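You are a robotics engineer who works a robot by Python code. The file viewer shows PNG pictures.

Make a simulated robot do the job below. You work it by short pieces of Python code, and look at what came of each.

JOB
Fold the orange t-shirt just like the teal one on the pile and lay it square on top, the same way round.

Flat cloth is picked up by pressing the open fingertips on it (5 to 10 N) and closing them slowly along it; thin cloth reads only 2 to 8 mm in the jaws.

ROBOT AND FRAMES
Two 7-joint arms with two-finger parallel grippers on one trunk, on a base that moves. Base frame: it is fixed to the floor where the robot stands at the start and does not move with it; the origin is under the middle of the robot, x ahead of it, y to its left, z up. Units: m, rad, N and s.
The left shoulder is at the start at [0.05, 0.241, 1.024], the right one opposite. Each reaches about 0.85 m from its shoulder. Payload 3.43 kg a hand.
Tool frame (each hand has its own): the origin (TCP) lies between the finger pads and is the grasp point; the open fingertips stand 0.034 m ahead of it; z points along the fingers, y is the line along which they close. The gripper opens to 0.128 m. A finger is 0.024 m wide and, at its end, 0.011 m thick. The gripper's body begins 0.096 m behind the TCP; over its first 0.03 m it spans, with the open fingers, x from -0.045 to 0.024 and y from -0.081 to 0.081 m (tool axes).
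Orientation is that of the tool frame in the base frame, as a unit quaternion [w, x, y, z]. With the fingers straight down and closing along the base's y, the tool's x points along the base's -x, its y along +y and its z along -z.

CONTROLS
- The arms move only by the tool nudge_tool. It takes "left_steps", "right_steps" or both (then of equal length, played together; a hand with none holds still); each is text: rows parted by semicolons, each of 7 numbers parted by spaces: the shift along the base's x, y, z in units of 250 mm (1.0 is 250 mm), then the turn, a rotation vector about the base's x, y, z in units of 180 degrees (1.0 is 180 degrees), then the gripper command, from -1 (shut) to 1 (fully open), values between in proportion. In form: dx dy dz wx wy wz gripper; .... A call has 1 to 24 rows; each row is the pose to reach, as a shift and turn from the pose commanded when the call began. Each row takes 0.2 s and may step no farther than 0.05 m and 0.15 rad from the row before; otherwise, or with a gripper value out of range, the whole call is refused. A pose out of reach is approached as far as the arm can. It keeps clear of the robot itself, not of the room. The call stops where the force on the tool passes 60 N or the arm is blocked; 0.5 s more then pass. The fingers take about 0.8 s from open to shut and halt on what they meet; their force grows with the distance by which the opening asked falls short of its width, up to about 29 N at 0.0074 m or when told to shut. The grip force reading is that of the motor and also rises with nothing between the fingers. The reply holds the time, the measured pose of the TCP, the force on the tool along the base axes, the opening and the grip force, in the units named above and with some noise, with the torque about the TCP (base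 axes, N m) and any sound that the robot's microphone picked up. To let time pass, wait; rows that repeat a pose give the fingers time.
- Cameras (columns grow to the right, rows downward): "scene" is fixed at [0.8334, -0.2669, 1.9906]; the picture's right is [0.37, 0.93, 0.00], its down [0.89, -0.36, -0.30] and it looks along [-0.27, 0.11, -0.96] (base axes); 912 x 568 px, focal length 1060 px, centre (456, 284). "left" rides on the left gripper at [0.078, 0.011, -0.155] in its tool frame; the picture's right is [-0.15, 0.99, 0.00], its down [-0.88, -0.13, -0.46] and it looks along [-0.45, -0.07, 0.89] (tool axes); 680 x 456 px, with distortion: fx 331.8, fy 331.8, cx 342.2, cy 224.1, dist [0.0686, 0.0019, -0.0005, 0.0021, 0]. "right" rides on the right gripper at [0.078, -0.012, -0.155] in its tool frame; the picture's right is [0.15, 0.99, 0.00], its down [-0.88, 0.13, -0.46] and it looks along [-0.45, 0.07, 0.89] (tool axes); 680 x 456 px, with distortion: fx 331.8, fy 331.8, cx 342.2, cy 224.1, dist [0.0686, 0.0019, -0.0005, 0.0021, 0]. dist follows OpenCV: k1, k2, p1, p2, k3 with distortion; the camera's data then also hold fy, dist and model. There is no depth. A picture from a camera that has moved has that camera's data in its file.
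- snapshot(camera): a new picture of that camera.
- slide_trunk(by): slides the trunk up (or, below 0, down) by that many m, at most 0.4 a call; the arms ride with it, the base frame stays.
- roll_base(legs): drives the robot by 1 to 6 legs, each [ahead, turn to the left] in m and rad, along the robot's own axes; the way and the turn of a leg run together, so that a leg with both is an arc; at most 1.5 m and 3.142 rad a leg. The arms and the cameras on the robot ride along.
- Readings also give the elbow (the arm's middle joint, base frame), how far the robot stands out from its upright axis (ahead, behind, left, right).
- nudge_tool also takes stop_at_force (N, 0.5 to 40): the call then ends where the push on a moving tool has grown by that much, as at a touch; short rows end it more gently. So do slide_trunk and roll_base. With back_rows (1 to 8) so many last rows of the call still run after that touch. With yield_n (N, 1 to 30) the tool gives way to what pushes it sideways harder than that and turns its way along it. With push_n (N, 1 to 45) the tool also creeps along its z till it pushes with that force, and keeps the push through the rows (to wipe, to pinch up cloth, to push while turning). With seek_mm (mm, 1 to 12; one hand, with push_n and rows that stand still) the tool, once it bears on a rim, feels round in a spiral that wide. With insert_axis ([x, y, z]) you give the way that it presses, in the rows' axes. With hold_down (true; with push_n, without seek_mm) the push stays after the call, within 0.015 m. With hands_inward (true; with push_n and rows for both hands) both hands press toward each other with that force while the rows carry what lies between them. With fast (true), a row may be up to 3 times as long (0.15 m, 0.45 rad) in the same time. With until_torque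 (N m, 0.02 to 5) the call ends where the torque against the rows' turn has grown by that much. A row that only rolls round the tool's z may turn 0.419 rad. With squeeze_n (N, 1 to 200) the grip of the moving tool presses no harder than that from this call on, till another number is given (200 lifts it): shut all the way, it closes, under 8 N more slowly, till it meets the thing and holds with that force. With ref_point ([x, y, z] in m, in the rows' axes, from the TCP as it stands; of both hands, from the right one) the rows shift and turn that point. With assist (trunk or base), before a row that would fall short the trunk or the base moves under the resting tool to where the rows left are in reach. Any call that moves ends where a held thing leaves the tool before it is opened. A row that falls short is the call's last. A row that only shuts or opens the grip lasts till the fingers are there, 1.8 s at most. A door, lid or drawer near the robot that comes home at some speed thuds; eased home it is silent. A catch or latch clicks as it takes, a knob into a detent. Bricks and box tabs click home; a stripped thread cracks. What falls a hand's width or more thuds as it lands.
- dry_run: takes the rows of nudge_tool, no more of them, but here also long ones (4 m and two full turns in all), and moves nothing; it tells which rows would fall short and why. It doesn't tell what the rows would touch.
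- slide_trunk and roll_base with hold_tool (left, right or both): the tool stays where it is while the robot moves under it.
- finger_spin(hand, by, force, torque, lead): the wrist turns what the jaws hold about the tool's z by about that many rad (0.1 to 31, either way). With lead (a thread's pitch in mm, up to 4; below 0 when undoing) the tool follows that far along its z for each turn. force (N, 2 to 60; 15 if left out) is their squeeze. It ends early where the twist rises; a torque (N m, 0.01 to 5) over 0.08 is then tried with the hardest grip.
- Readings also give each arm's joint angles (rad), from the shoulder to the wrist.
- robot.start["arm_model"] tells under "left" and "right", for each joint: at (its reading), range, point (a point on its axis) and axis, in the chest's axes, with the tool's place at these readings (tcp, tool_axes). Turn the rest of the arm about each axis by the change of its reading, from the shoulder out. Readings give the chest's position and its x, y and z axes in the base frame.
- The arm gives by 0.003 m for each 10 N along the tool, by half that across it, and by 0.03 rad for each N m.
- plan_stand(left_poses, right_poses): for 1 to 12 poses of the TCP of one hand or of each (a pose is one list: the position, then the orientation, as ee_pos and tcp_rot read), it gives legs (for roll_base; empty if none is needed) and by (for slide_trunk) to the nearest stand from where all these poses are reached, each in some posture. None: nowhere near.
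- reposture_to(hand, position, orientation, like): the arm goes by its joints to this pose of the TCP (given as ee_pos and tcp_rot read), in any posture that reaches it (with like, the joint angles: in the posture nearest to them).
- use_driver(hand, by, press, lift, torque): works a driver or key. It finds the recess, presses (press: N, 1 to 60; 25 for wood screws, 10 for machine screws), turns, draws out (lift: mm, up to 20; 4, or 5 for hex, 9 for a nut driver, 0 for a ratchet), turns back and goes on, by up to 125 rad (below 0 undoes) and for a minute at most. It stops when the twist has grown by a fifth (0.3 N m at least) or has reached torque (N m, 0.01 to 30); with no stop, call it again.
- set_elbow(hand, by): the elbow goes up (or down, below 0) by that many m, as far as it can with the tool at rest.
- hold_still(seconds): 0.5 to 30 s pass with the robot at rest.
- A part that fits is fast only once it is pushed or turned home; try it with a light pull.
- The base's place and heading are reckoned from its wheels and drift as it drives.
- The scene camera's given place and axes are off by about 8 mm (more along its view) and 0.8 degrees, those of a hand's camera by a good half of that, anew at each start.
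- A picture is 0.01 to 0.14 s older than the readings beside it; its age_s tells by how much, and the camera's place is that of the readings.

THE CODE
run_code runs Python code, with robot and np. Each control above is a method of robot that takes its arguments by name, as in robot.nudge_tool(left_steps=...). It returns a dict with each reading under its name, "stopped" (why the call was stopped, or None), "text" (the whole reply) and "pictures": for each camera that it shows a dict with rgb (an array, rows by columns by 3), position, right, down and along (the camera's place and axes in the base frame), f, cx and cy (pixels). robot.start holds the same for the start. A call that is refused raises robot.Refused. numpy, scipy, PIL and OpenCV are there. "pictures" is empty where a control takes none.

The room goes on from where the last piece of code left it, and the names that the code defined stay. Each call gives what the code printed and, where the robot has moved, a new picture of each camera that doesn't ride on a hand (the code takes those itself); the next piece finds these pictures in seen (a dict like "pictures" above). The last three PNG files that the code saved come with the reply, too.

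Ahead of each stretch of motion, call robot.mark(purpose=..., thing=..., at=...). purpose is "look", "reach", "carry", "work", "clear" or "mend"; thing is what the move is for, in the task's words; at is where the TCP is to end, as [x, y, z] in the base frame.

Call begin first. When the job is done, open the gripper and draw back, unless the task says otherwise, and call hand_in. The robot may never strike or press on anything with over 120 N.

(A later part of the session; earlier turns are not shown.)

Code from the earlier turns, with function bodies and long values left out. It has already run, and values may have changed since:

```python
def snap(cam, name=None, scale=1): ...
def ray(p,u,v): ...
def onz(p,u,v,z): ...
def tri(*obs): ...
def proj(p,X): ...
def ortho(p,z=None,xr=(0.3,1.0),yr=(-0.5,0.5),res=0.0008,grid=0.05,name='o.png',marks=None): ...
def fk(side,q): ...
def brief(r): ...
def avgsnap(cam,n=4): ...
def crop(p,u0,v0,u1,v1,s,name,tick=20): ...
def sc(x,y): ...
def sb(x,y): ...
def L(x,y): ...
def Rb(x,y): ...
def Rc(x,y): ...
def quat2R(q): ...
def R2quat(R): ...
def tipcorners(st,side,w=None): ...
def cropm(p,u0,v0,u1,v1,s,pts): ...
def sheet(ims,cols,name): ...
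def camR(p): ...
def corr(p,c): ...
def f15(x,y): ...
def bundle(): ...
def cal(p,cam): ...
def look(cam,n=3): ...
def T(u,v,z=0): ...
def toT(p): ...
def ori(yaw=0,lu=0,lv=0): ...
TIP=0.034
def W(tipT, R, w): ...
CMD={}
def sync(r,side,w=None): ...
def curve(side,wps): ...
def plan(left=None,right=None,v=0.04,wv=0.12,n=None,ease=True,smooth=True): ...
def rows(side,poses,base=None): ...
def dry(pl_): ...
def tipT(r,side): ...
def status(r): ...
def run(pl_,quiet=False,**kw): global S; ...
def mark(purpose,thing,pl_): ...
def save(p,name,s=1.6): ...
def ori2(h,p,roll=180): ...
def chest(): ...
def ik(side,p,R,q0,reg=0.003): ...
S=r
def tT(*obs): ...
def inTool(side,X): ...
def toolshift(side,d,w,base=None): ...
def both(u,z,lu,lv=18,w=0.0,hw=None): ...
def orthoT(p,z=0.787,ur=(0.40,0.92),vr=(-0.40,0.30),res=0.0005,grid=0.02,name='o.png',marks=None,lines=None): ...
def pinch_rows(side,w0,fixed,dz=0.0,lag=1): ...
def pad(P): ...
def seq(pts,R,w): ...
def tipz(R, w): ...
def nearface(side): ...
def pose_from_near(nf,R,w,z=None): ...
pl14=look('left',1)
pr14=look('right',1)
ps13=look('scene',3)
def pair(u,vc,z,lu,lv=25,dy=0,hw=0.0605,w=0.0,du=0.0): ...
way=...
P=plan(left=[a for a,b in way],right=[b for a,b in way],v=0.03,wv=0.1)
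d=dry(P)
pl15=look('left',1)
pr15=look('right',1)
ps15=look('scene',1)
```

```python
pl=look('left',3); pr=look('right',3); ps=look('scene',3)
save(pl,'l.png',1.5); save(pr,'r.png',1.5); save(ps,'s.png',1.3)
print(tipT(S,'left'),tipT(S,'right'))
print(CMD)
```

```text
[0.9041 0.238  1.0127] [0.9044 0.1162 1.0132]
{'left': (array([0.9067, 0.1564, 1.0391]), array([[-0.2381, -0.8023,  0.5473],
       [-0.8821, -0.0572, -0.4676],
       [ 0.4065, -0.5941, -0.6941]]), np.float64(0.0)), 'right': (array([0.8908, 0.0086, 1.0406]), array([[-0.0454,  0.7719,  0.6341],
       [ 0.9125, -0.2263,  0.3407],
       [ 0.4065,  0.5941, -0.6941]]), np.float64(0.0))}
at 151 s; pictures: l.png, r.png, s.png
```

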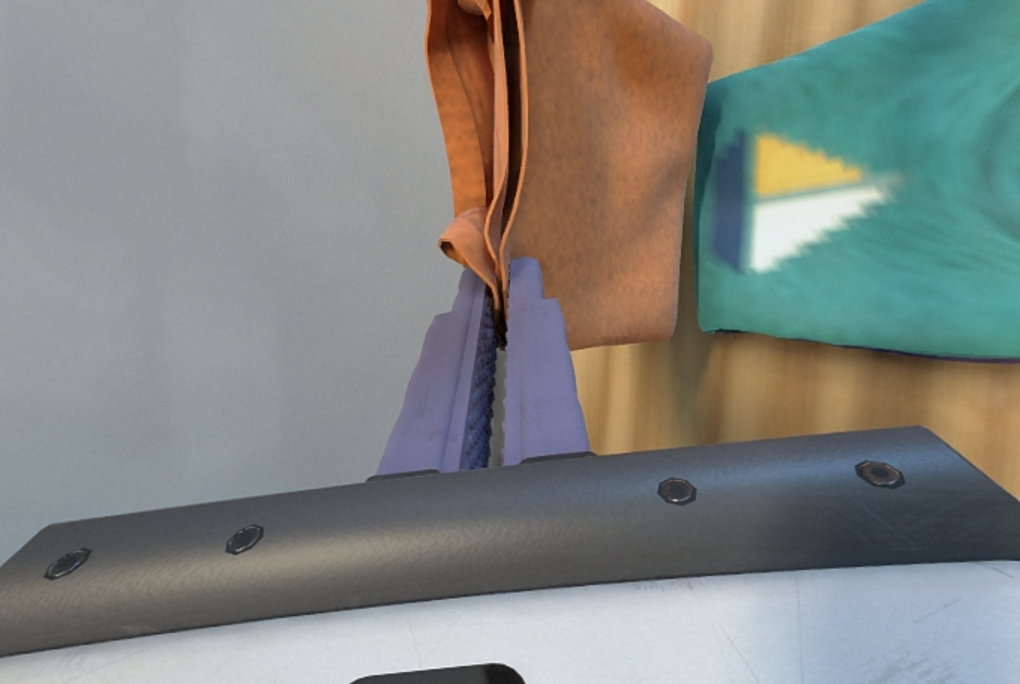

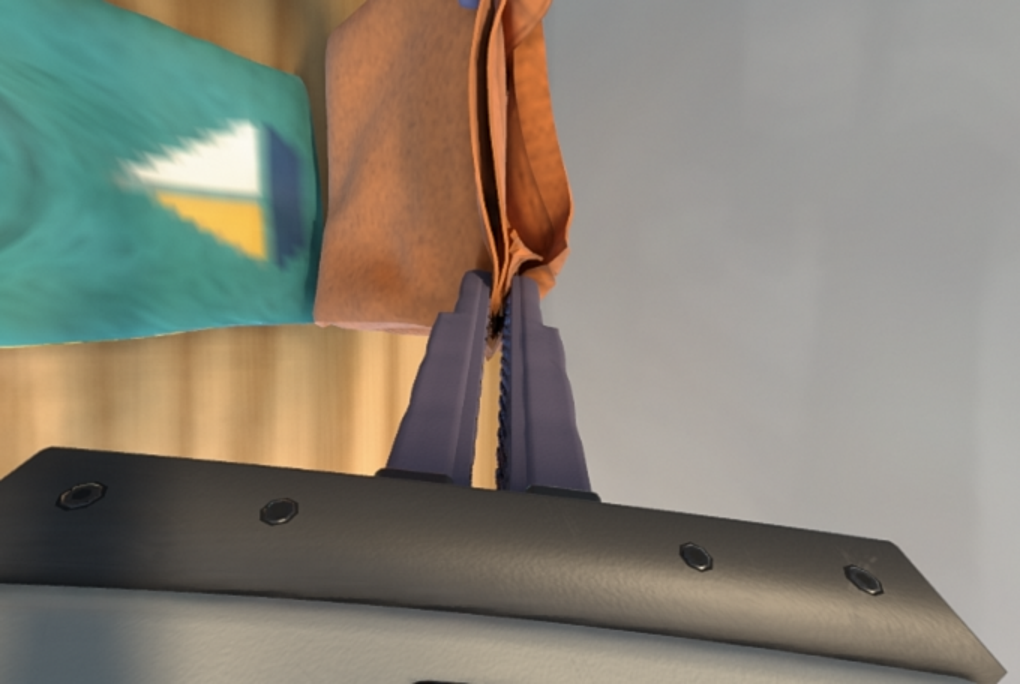

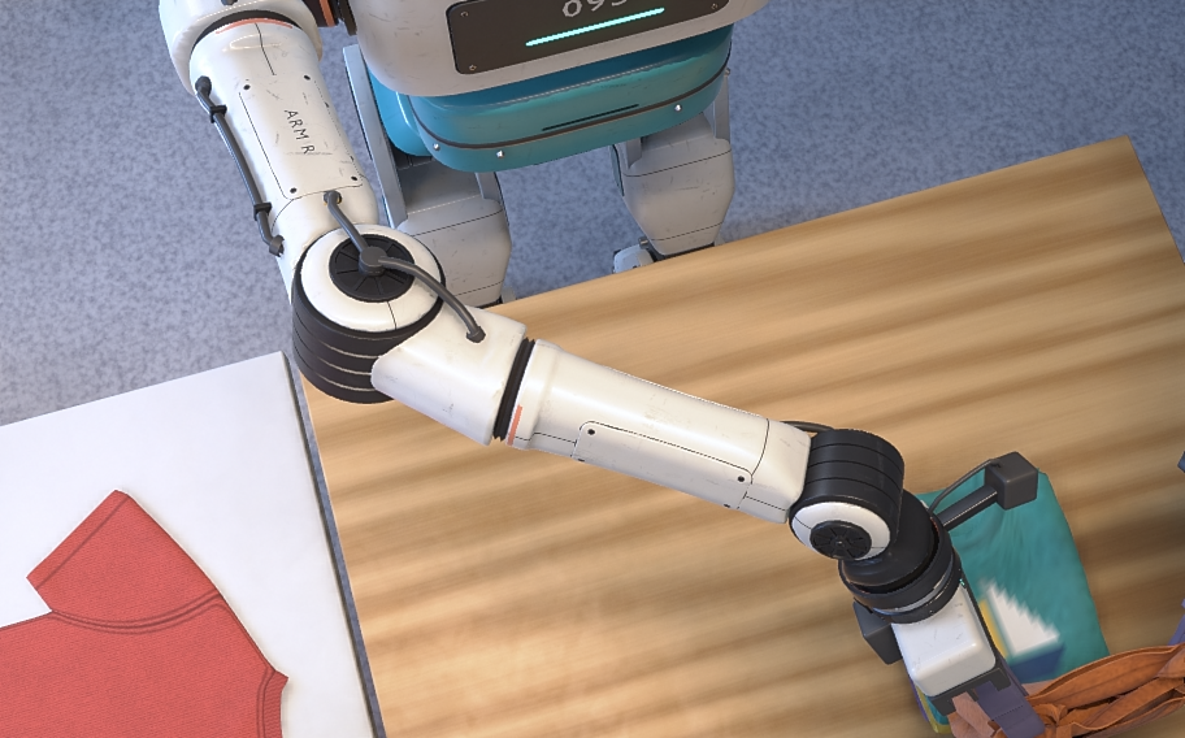

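```python
print('right corner',tT((pl,473,33),(pr,211,214)))
print('left corner',tT((pl,448,225),(pr,219,25)))
print('teal far right',tT((pl,472,57),(pr,212,215)))
print('teal far left',tT((pl,468,219),(pr,202,54)))
for z in (0.83,0.836,0.84):
    print(z,toT(onz(pl,468,219,z)).round(3),toT(onz(pr,202,54,z)).round(3),toT(onz(pl,472,57,z)).round(3),toT(onz(pr,212,215,z)).round(3))
crop(pl,400,0,560,260,4,'a.png'); crop(pr,140,0,300,260,4,'b.png')
```

```text
right corner (array([0.8763, 0.105 , 0.8793]), array([0.0003, 0.0003]))
left corner (array([0.8864, 0.2608, 0.8869]), array([0.0004, 0.0004]))
teal far right (array([0.8939, 0.103 , 0.8306]), array([0.0003, 0.0003]))
teal far left (array([0.8898, 0.2574, 0.8316]), array([0.0007, 0.0007]))
0.83 [0.89  0.257 0.83 ] [0.891 0.258 0.83 ] [0.894 0.103 0.83 ] [0.894 0.103 0.83 ]
0.836 [0.887 0.257 0.836] [0.889 0.256 0.836] [0.892 0.105 0.836] [0.892 0.103 0.836]
0.84 [0.886 0.257 0.84 ] [0.888 0.254 0.84 ] [0.89  0.107 0.84 ] [0.891 0.103 0.84 ]
at 151 s; pictures: a.png, b.png
```

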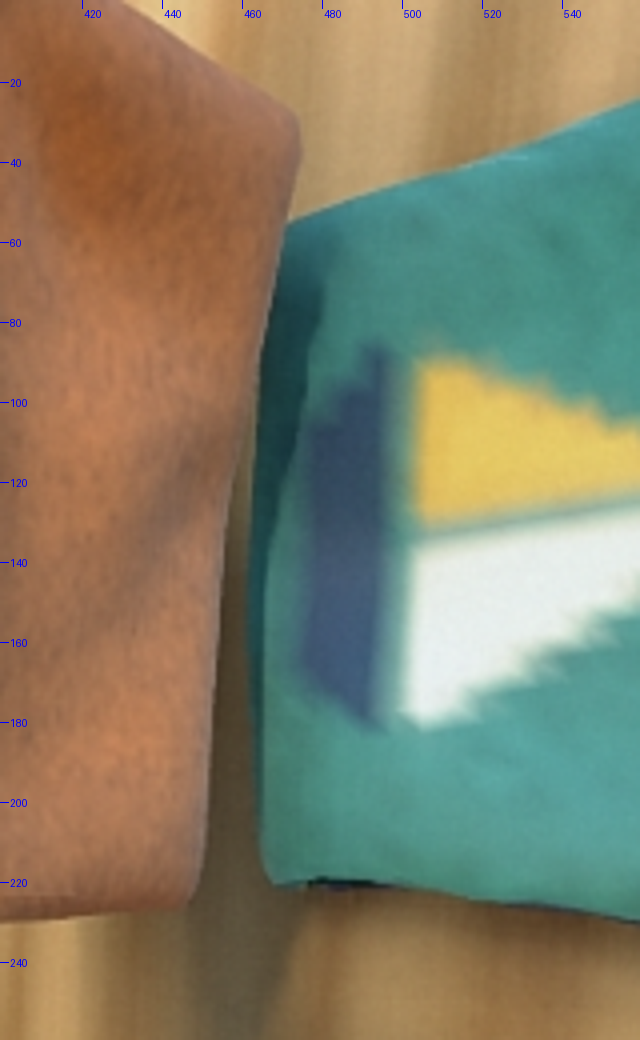

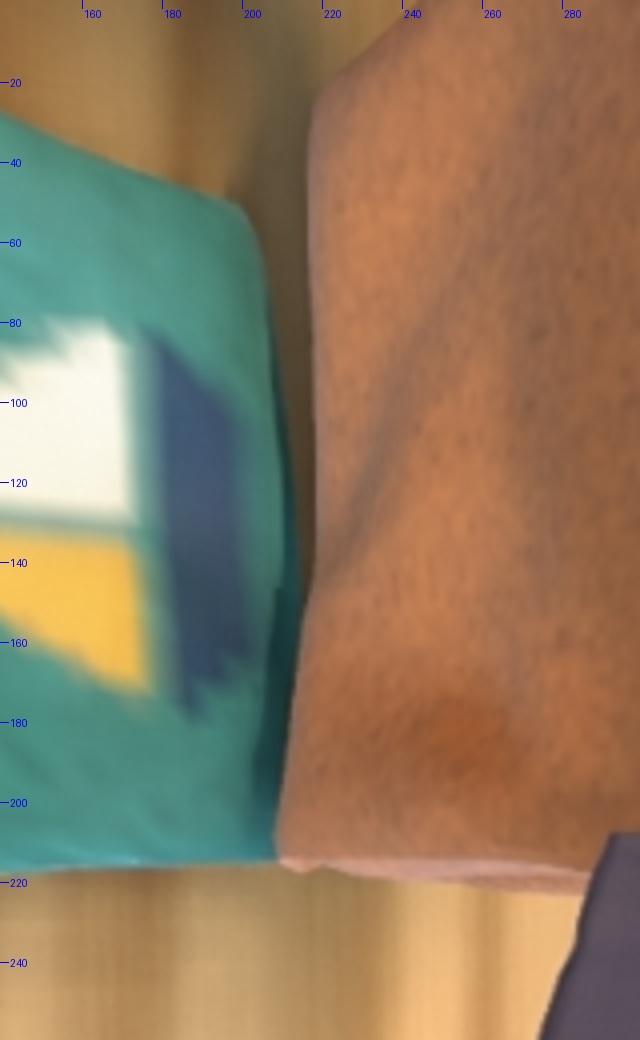

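```python
pts=[(0.920,0.982,39,26,0.0),(0.897,0.964,39,26,0.0),(0.85,0.943,38,26,0.001),(0.805,0.906,38,26,0.002),(0.777,0.874,38,26,0.003)]
ws=[pair(u,0.1775,z,lu,lv,du=du) for u,z,lu,lv,du in pts]
P=plan(left=[w[0] for w in ws],right=[w[1] for w in ws],v=0.016)
print(len(P['left']))
d=dry(P); print(d['text'])
for a in P['right']: print(toT(a[0]+a[1][:,2]*TIP).round(3))
```

```text
17
17 rows: every row is in reach
every row is in reach
[0.911 0.117 1.01 ]
[0.918 0.117 0.998]
[0.92  0.117 0.986]
[0.915 0.117 0.977]
[0.901 0.117 0.968]
[0.889 0.117 0.962]
[0.876 0.117 0.956]
[0.862 0.117 0.951]
[0.85  0.117 0.945]
[0.838 0.117 0.938]
[0.827 0.117 0.929]
[0.816 0.117 0.92 ]
[0.806 0.117 0.911]
[0.796 0.117 0.901]
[0.786 0.117 0.891]
[0.778 0.117 0.881]
[0.774 0.117 0.876]
at 151 s; pictures: scene
```

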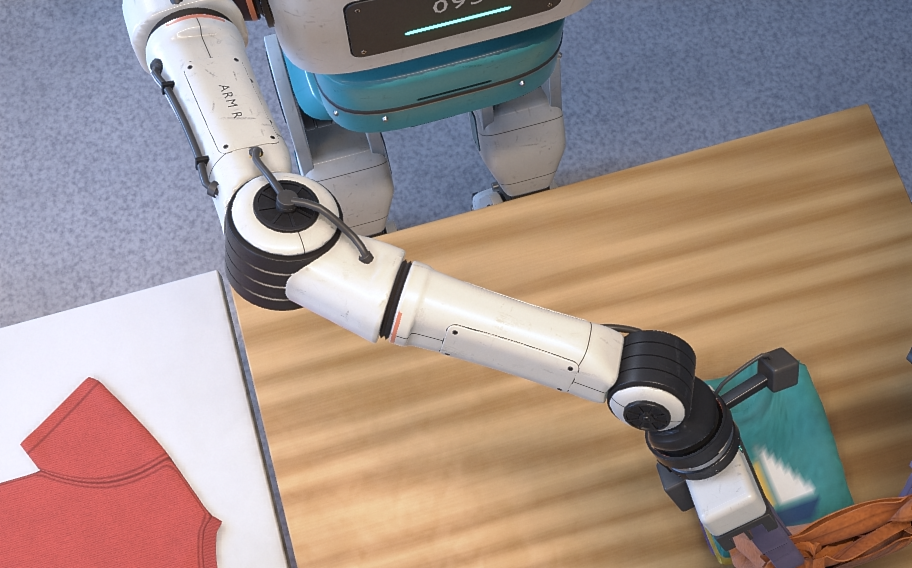

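```python
pts=[(0.922,0.992,39,26,0.0),(0.926,0.964,40,26,-0.001)]
ws=[pair(u,0.1775,z,lu,lv,du=du) for u,z,lu,lv,du in pts]
P=plan(left=[w[0] for w in ws],right=[w[1] for w in ws],v=0.014)
d=dry(P); print(d['text'])
if 'every row' in d['text']:
    robot.mark(purpose='carry',thing='orange t-shirt onto the pile',at=[float(x) for x in pair(0.76,0.1775,0.857,38,26)[0][0].round(3)])
    run(P)
    pl=look('left',3); pr=look('right',3)
    save(pl,'l.png',1.5); save(pr,'r.png',1.5)
    print(tipT(S,'left'),tipT(S,'right'))
```

```text
6 rows: every row is in reach
every row is in reach
t 152.4 stopped None chest z 1.145
  left tip [0.924  0.2373 0.9616] err [-0.0009 -0.0005 -0.0028] F [1.6, -2.6, -1.8] w 0.0068 g 25.5 q [1.546, 0.932, -1.534, 1.319, -1.391, 0.773, -1.257] elb [0.518, 0.391, 1.141]
  right tip [0.9264 0.1164 0.9619] err [-0.0005 -0.0005 -0.0038] F [0.9, 1.0, -2.2] w 0.0065 g 20.4 q [1.73, -0.12, -1.902, 0.88, -1.653, 0.667, -0.394] elb [0.543, -0.28, 1.187]
  >> left joints allow a turn about the tool's z of: [1.745, -4.712]
  >> right joints allow a turn about the tool's z of: [3.491, -2.618]
[0.924  0.2373 0.9616] [0.9264 0.1164 0.9619]
at 153 s; pictures: scene, l.png, r.png
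```

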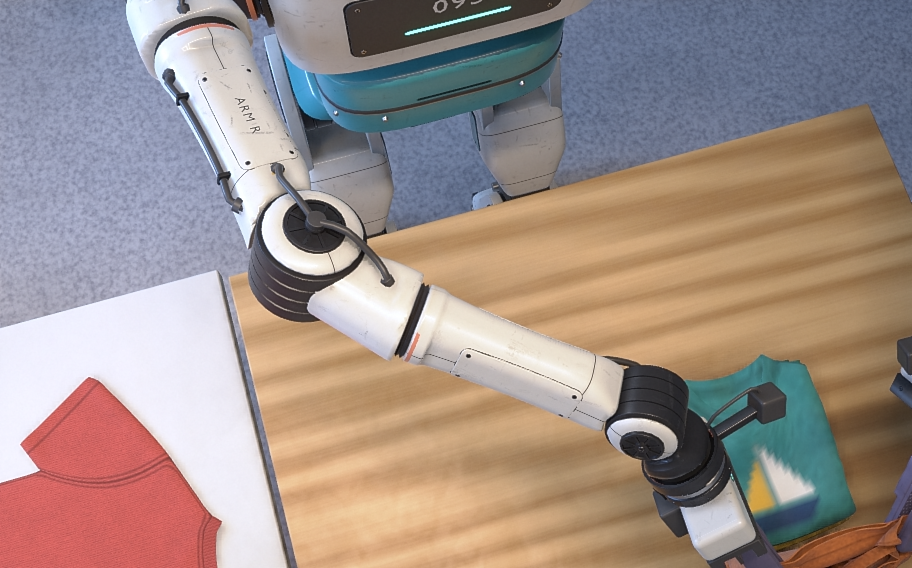

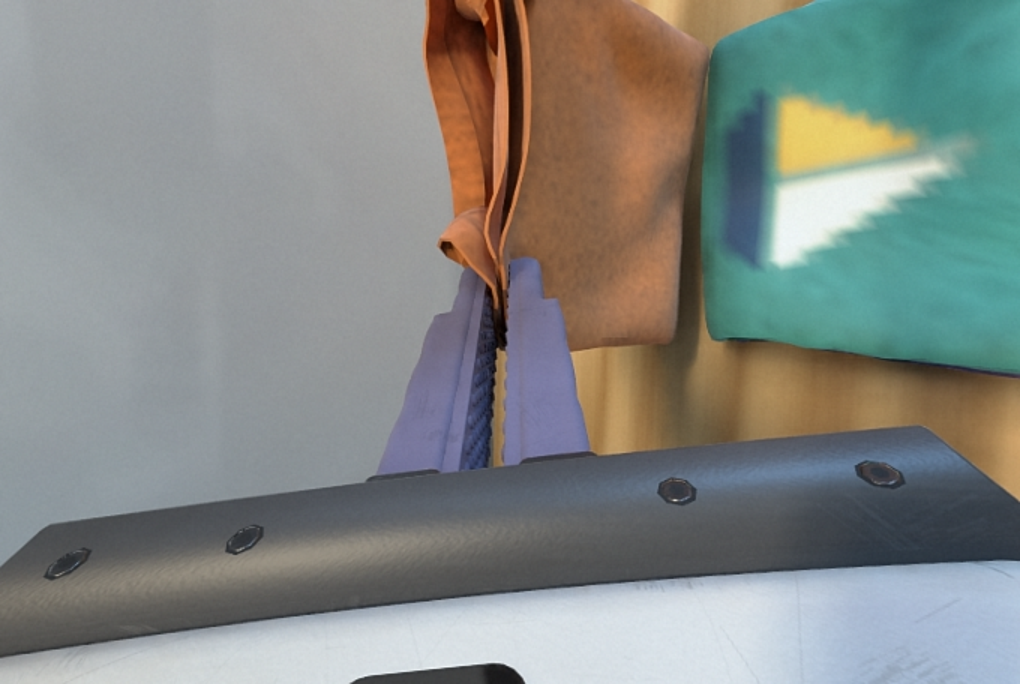

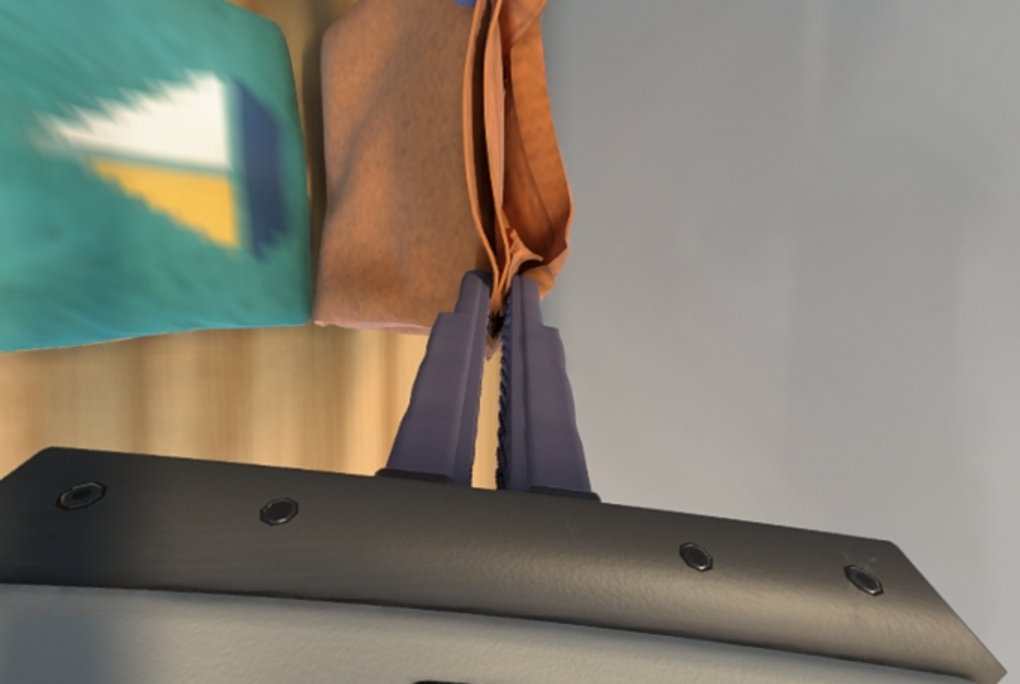

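```python
pts=[(0.903,0.952,39,26,0.0),(0.857,0.935,38,26,0.001),(0.810,0.903,38,26,0.002),(0.779,0.873,38,26,0.003)]
ws=[pair(u,0.178,z,lu,lv,du=du) for u,z,lu,lv,du in pts]
P=plan(left=[w[0] for w in ws],right=[w[1] for w in ws],v=0.015)
d=dry(P); print(d['text'])
if 'every row' in d['text']:
    run(P)
    pl=look('left',3); pr=look('right',3); ps=look('scene',3)
    save(pl,'l.png',1.5); save(pr,'r.png',1.5); crop(ps,620,300,912,568,3.5,'s.png')
    print(tipT(S,'left'),tipT(S,'right'))
```

```text
15 rows: every row is in reach
every row is in reach
t 159.4 stopped None chest z 1.1441
  left tip [0.7812 0.2374 0.871 ] err [-0.0008 -0.0009 -0.0025] F [2.8, -2.6, -0.8] w 0.0068 g 25.8 q [1.407, 1.304, -1.66, 1.901, -1.712, 0.548, -0.937] elb [0.423, 0.459, 1.126]
  right tip [0.7757 0.1168 0.8712] err [-0.0004 -0.0007 -0.0037] F [2.7, 1.0, -1.6] w 0.0065 g 19.9 q [1.765, -0.002, -2.059, 1.588, -2.3, 0.756, 0.515] elb [0.542, -0.318, 1.195]
  >> left joints allow a turn about the tool's z of: [2.094, -3.84]
  >> right joints allow a turn about the tool's z of: [3.491, -1.396]
[0.7812 0.2374 0.871 ] [0.7757 0.1168 0.8712]
at 160 s; pictures: scene, l.png, r.png, s.png
```

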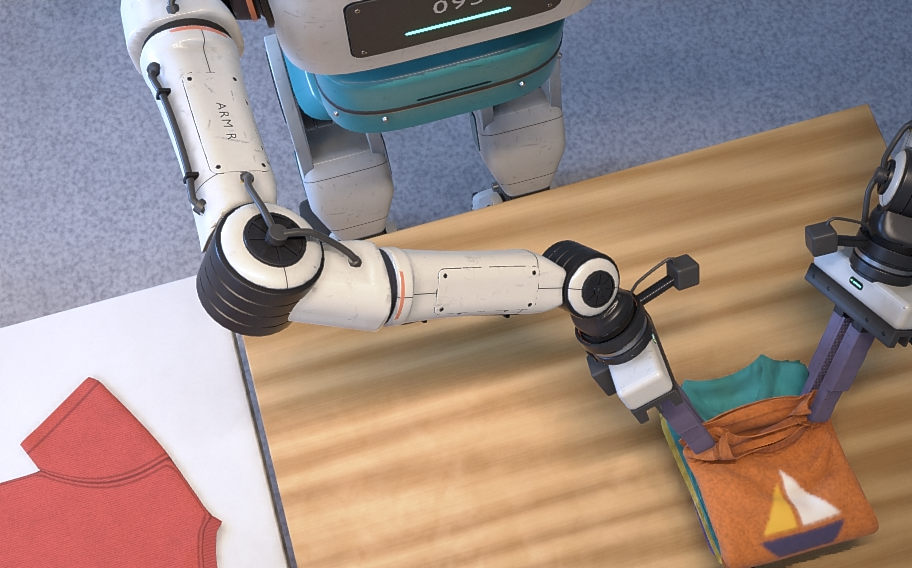

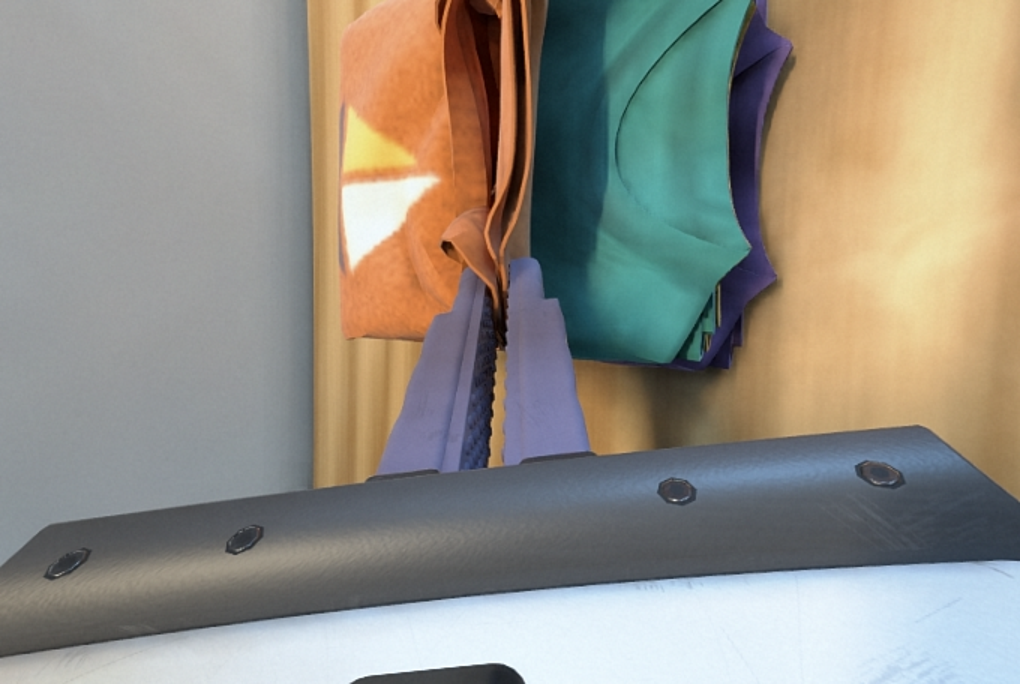

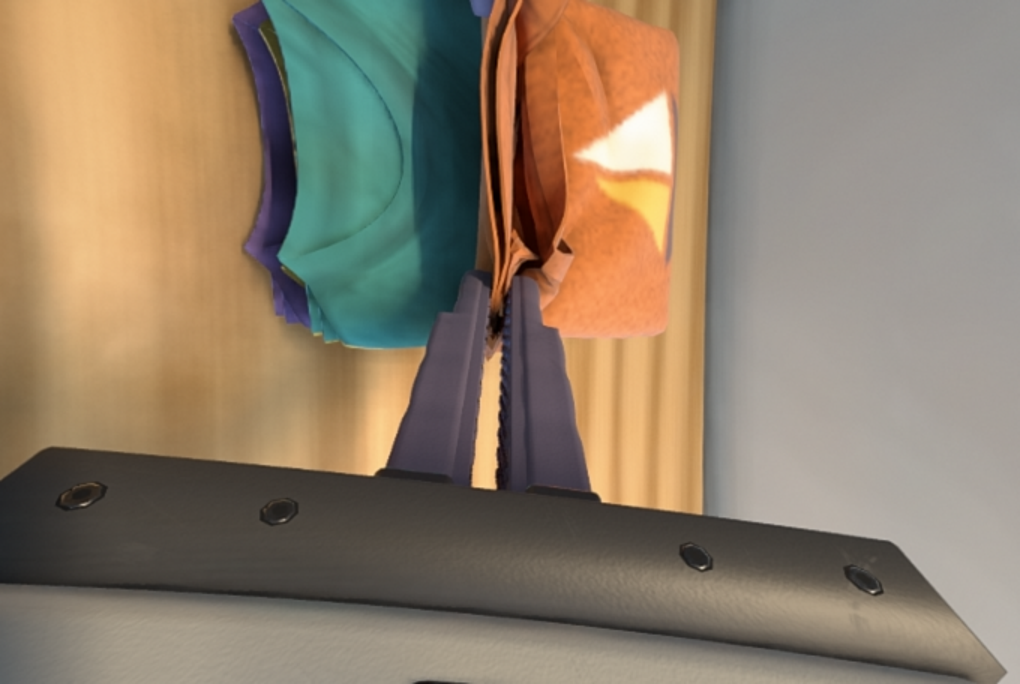

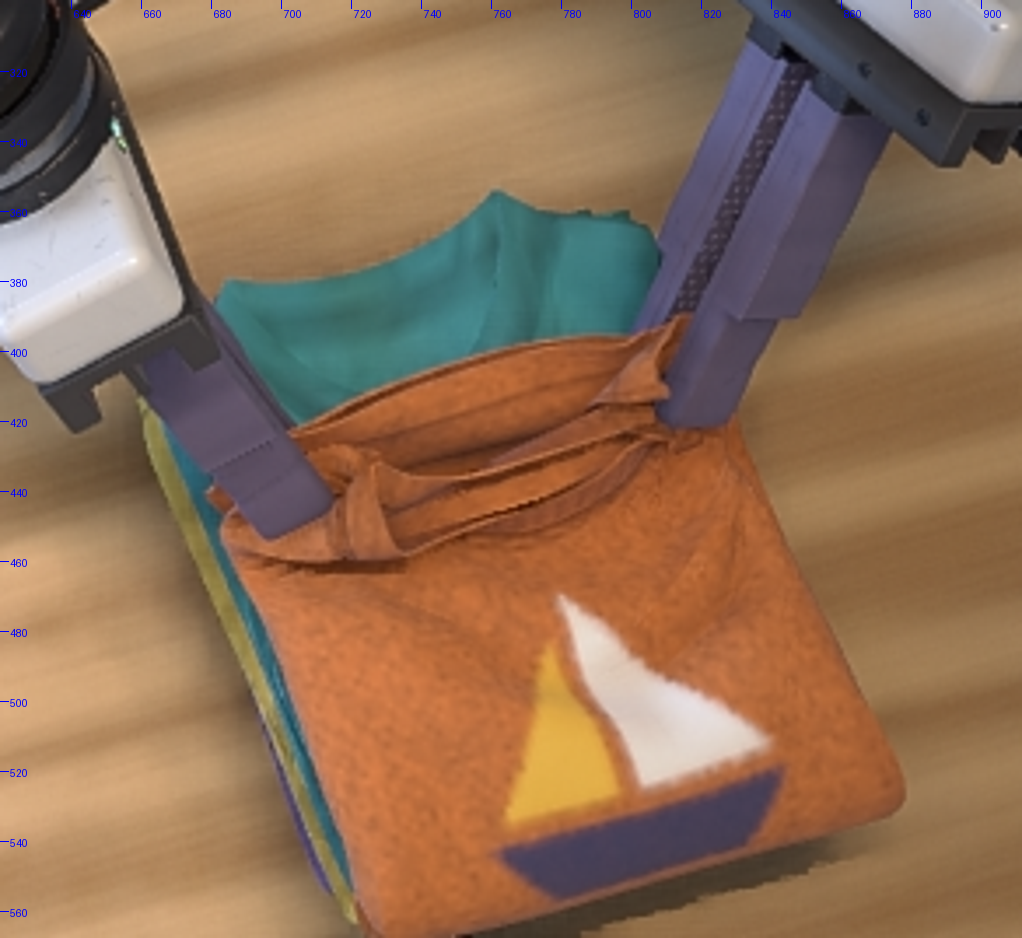

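```python
teal=[(0.725,0.266),(0.700,0.223),(0.712,0.177),(0.703,0.131),(0.725,0.096),(0.896,0.104),(0.892,0.259),(0.725,0.266)]
orthoT(ps,z=0.85,ur=(0.66,0.95),vr=(0.04,0.32),res=0.0003,grid=0.02,name='o.png',lines=[teal])
print('far left',tT((pl,229,224),(pr,449,20)))
print('far right',tT((pl,229,22),(pr,443,222)))
for z in (0.84,0.85,0.86):
    print(z,'L',toT(onz(pl,229,224,z)).round(3),toT(onz(pr,449,20,z)).round(3),toT(onz(ps,877,529,z)).round(3),'R',toT(onz(pl,229,22,z)).round(3),toT(onz(pr,443,222,z)).round(3),toT(onz(ps,725,566,z)).round(3))
crop(pl,200,0,420,260,4,'a.png'); crop(pr,280,0,500,260,4,'b.png')
```

```text
far left (array([0.8956, 0.2599, 0.8734]), array([0.0006, 0.0006]))
far right (array([0.902 , 0.0977, 0.8676]), array([0.0003, 0.0003]))
0.84 L [0.952 0.263 0.84 ] [0.946 0.29  0.84 ] [0.913 0.271 0.84 ] R [0.946 0.072 0.84 ] [0.945 0.095 0.84 ] [0.903 0.103 0.84 ]
0.85 L [0.936 0.262 0.85 ] [0.931 0.281 0.85 ] [0.913 0.267 0.85 ] R [0.93  0.081 0.85 ] [0.93  0.096 0.85 ] [0.903 0.1   0.85 ]
0.86 L [0.919 0.261 0.86 ] [0.915 0.272 0.86 ] [0.912 0.263 0.86 ] R [0.914 0.091 0.86 ] [0.914 0.097 0.86 ] [0.903 0.098 0.86 ]
at 160 s; pictures: o.png, a.png, b.png
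```

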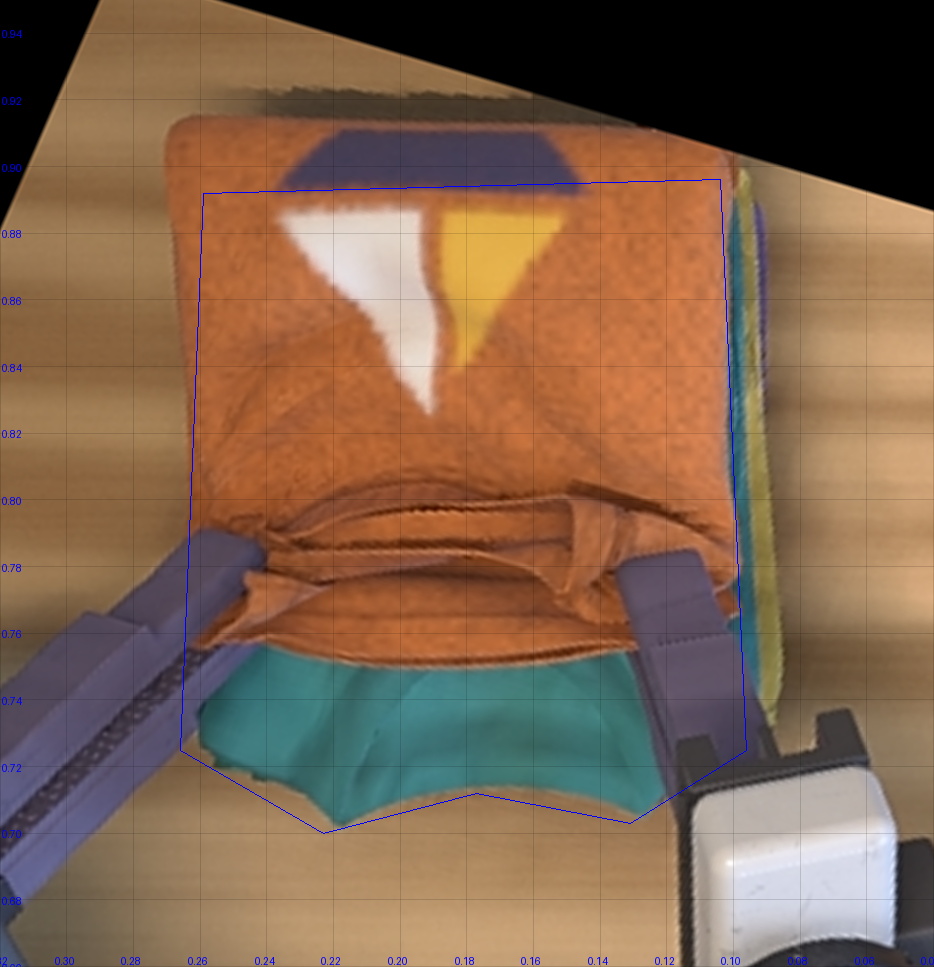

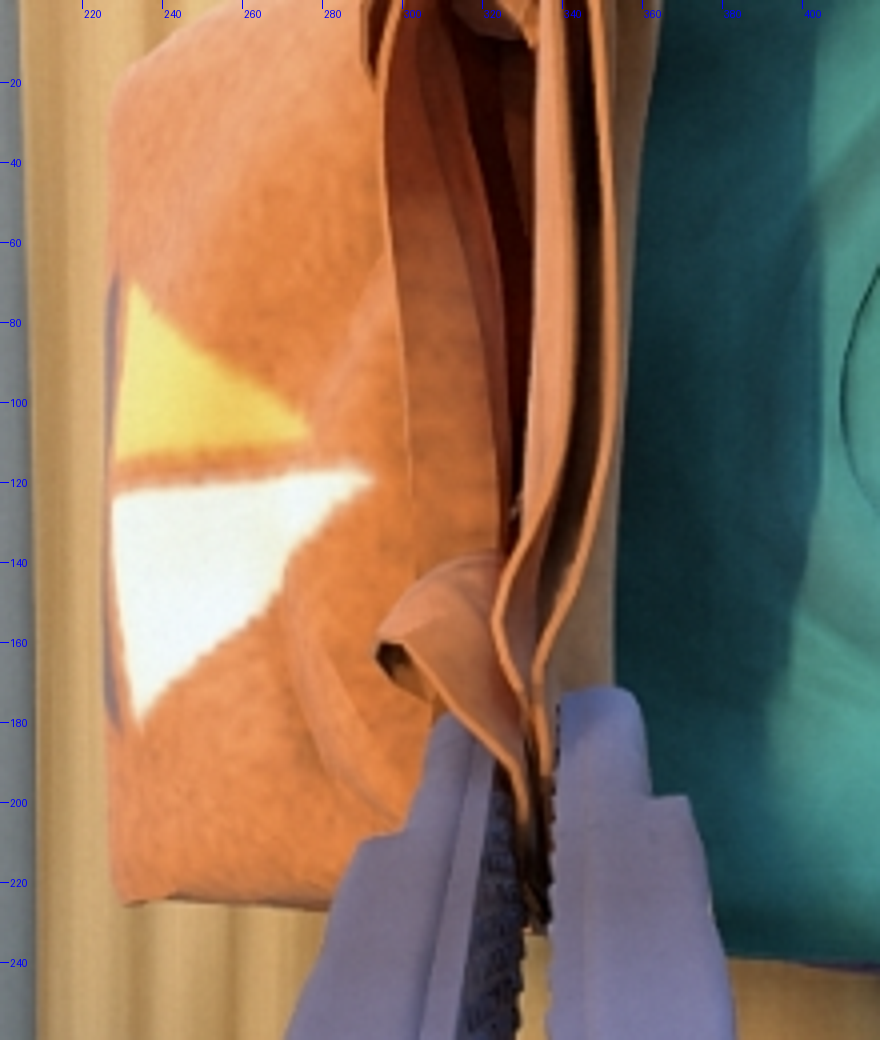

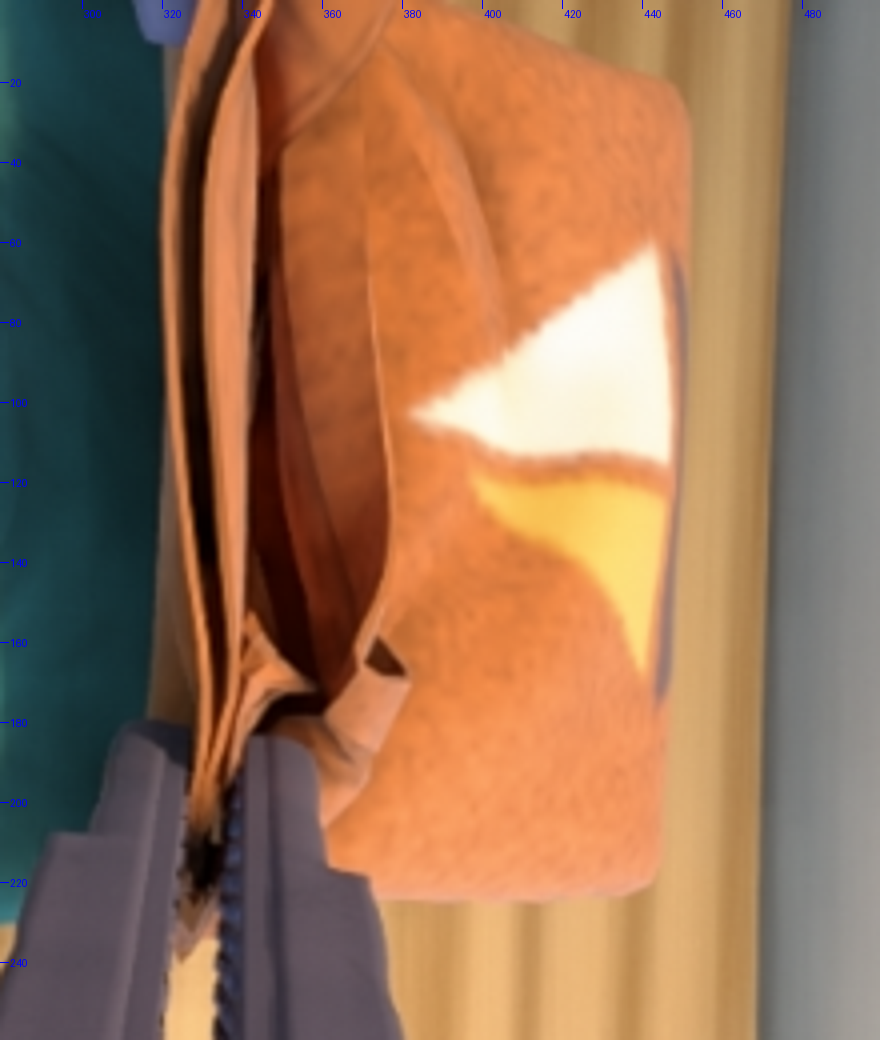

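```python
ws=[pair(0.767,0.1778,0.869,42,26,du=0.002),pair(0.7585,0.1778,0.864,45,26,du=0.001)]
P=plan(left=[w[0] for w in ws],right=[w[1] for w in ws],v=0.007,wv=0.04)
d=dry(P); print(d['text'])
if 'every row' in d['text']:
    run(P)
    pl=look('left',3); pr=look('right',3); ps=look('scene',3)
    save(pl,'l.png',1.5); save(pr,'r.png',1.5)
    orthoT(ps,z=0.855,ur=(0.66,0.95),vr=(0.04,0.32),res=0.0003,grid=0.02,name='o.png',lines=[teal])
    print(tipT(S,'left'),tipT(S,'right'))
```

```text
6 rows: every row is in reach
every row is in reach
t 164.9 stopped None chest z 1.1448
  left tip [0.7587 0.2376 0.8625] err [-0.0007 -0.0006 -0.0018] F [2.6, -2.4, -1.2] w 0.0068 g 25.4 q [1.306, 1.396, -1.672, 2.04, -2.115, 0.398, -0.635] elb [0.396, 0.47, 1.123]
  right tip [0.7572 0.1164 0.8621] err [-0.0003 -0.0007 -0.0036] F [3.7, 1.3, -2.8] w 0.0065 g 19.8 q [1.71, -0.028, -2.079, 1.691, -2.564, 0.929, 0.726] elb [0.545, -0.31, 1.178]
  >> left joints allow a turn about the tool's z of: [2.793, -3.665]
  >> right joints allow a turn about the tool's z of: [2.967, -1.047]
[0.7587 0.2376 0.8625] [0.7572 0.1164 0.8621]
at 166 s; pictures: scene, l.png, r.png, o.png
```

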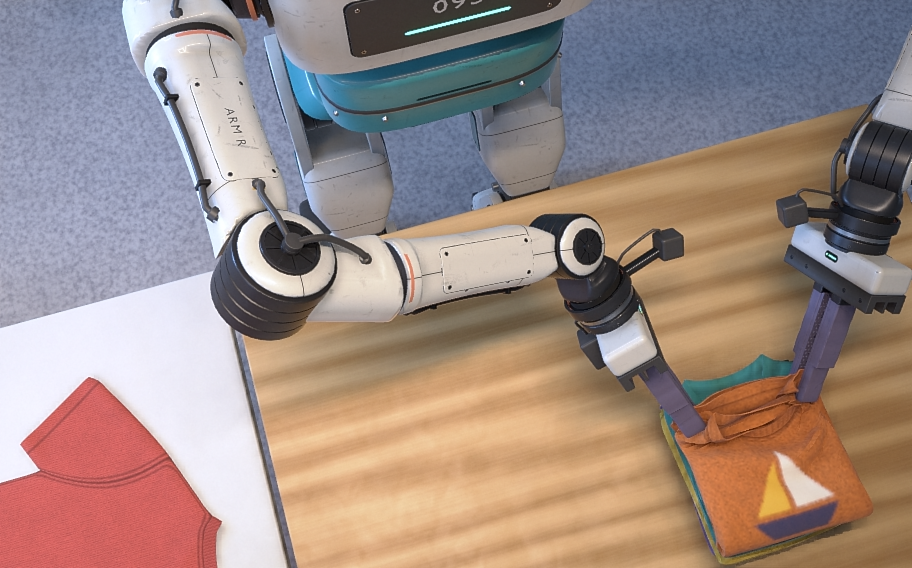

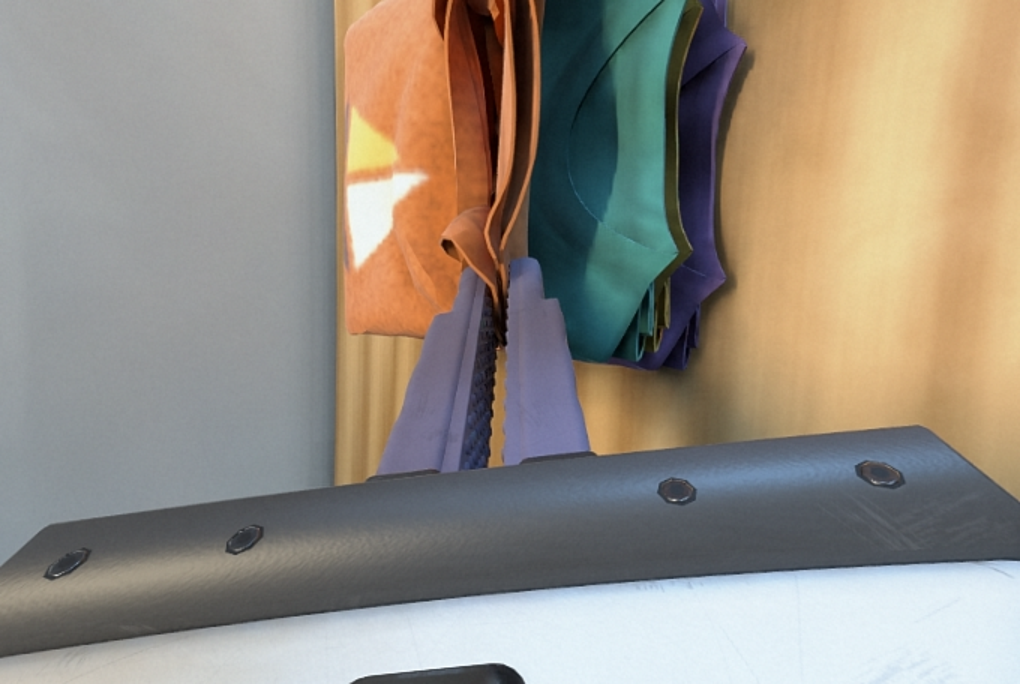

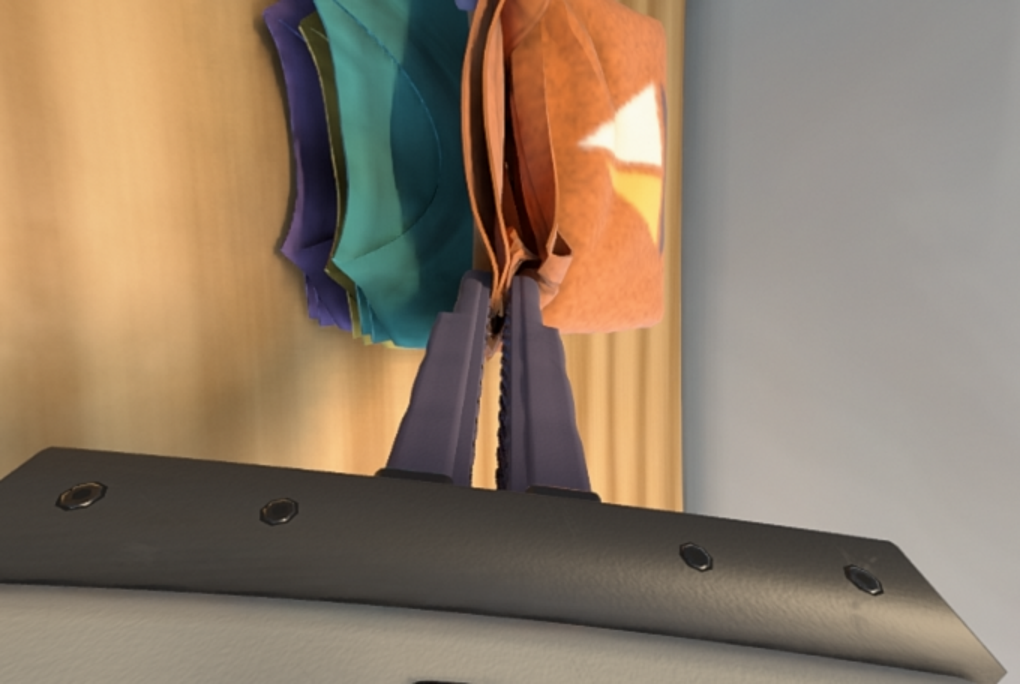

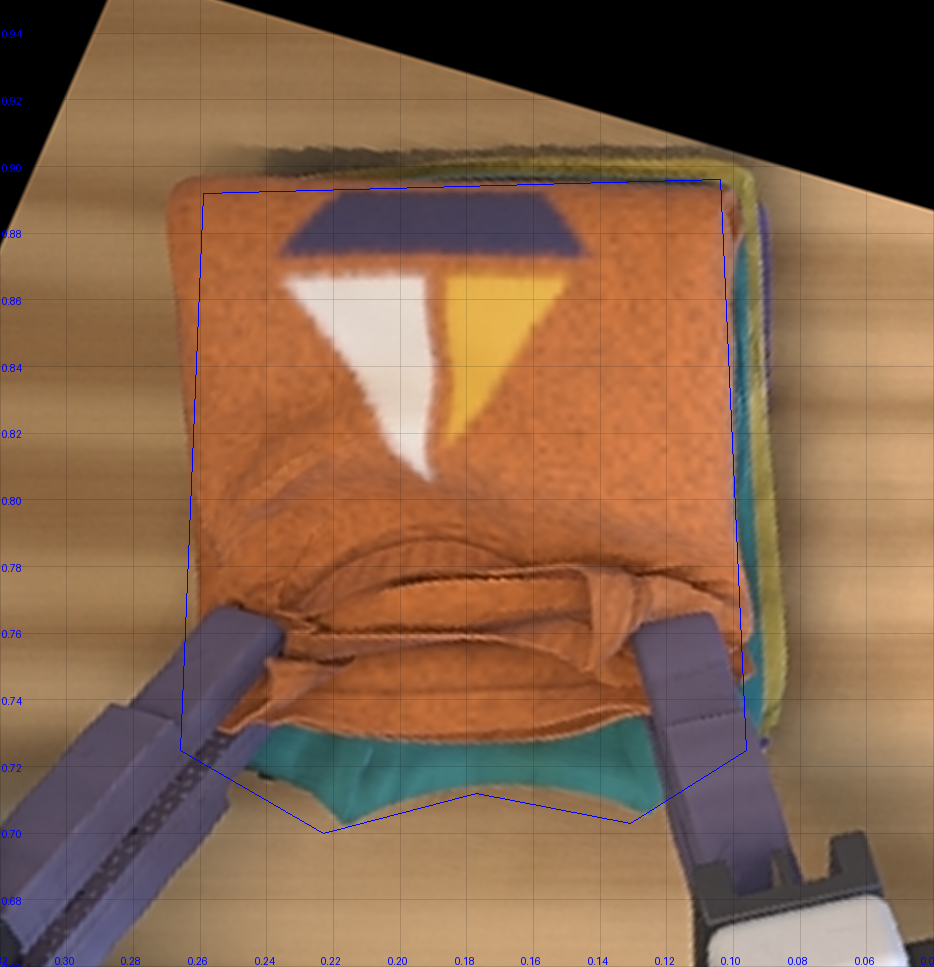

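```python
print('teal neck',toT(onz(pl,380,83,0.836)).round(3),toT(onz(pr,294,105,0.836)).round(3))
w=pair(0.7575,0.1778,0.866,45,26,du=0.001,w=0.026)
P={'left':[w[0]]*3,'right':[w[1]]*3}
robot.mark(purpose='clear',thing='orange t-shirt on the pile',at=[float(x) for x in pair(0.66,0.1778,0.90,45,26,hw=0.08)[0][0].round(3)])
run(P)
pl=look('left',3); pr=look('right',3); ps=look('scene',3)
save(pl,'l.png',1.5); save(pr,'r.png',1.5)
orthoT(ps,z=0.855,ur=(0.66,0.95),vr=(0.04,0.32),res=0.0003,grid=0.02,name='o.png',lines=[teal])
```

```text
teal neck [0.751 0.167 0.836] [0.751 0.176 0.836]
t 166.2 stopped None chest z 1.1448
  left tip [0.7578 0.2375 0.8642] err [-0.0008 -0.0007 -0.0022] F [2.7, -1.5, -1.7] w 0.0259 g 0.2 q [1.3, 1.401, -1.67, 2.049, -2.131, 0.391, -0.623] elb [0.394, 0.471, 1.124]
  right tip [0.7561 0.1168 0.864 ] err [-0.0003 -0.0003 -0.0037] F [3.7, 0.8, -3.2] w 0.0265 g 0.1 q [1.714, -0.028, -2.075, 1.695, -2.557, 0.932, 0.723] elb [0.544, -0.31, 1.179]
  >> left joints allow a turn about the tool's z of: [2.793, -3.665]
  >> right joints allow a turn about the tool's z of: [2.967, -1.047]
at 167 s; pictures: scene, l.png, r.png, o.png
```

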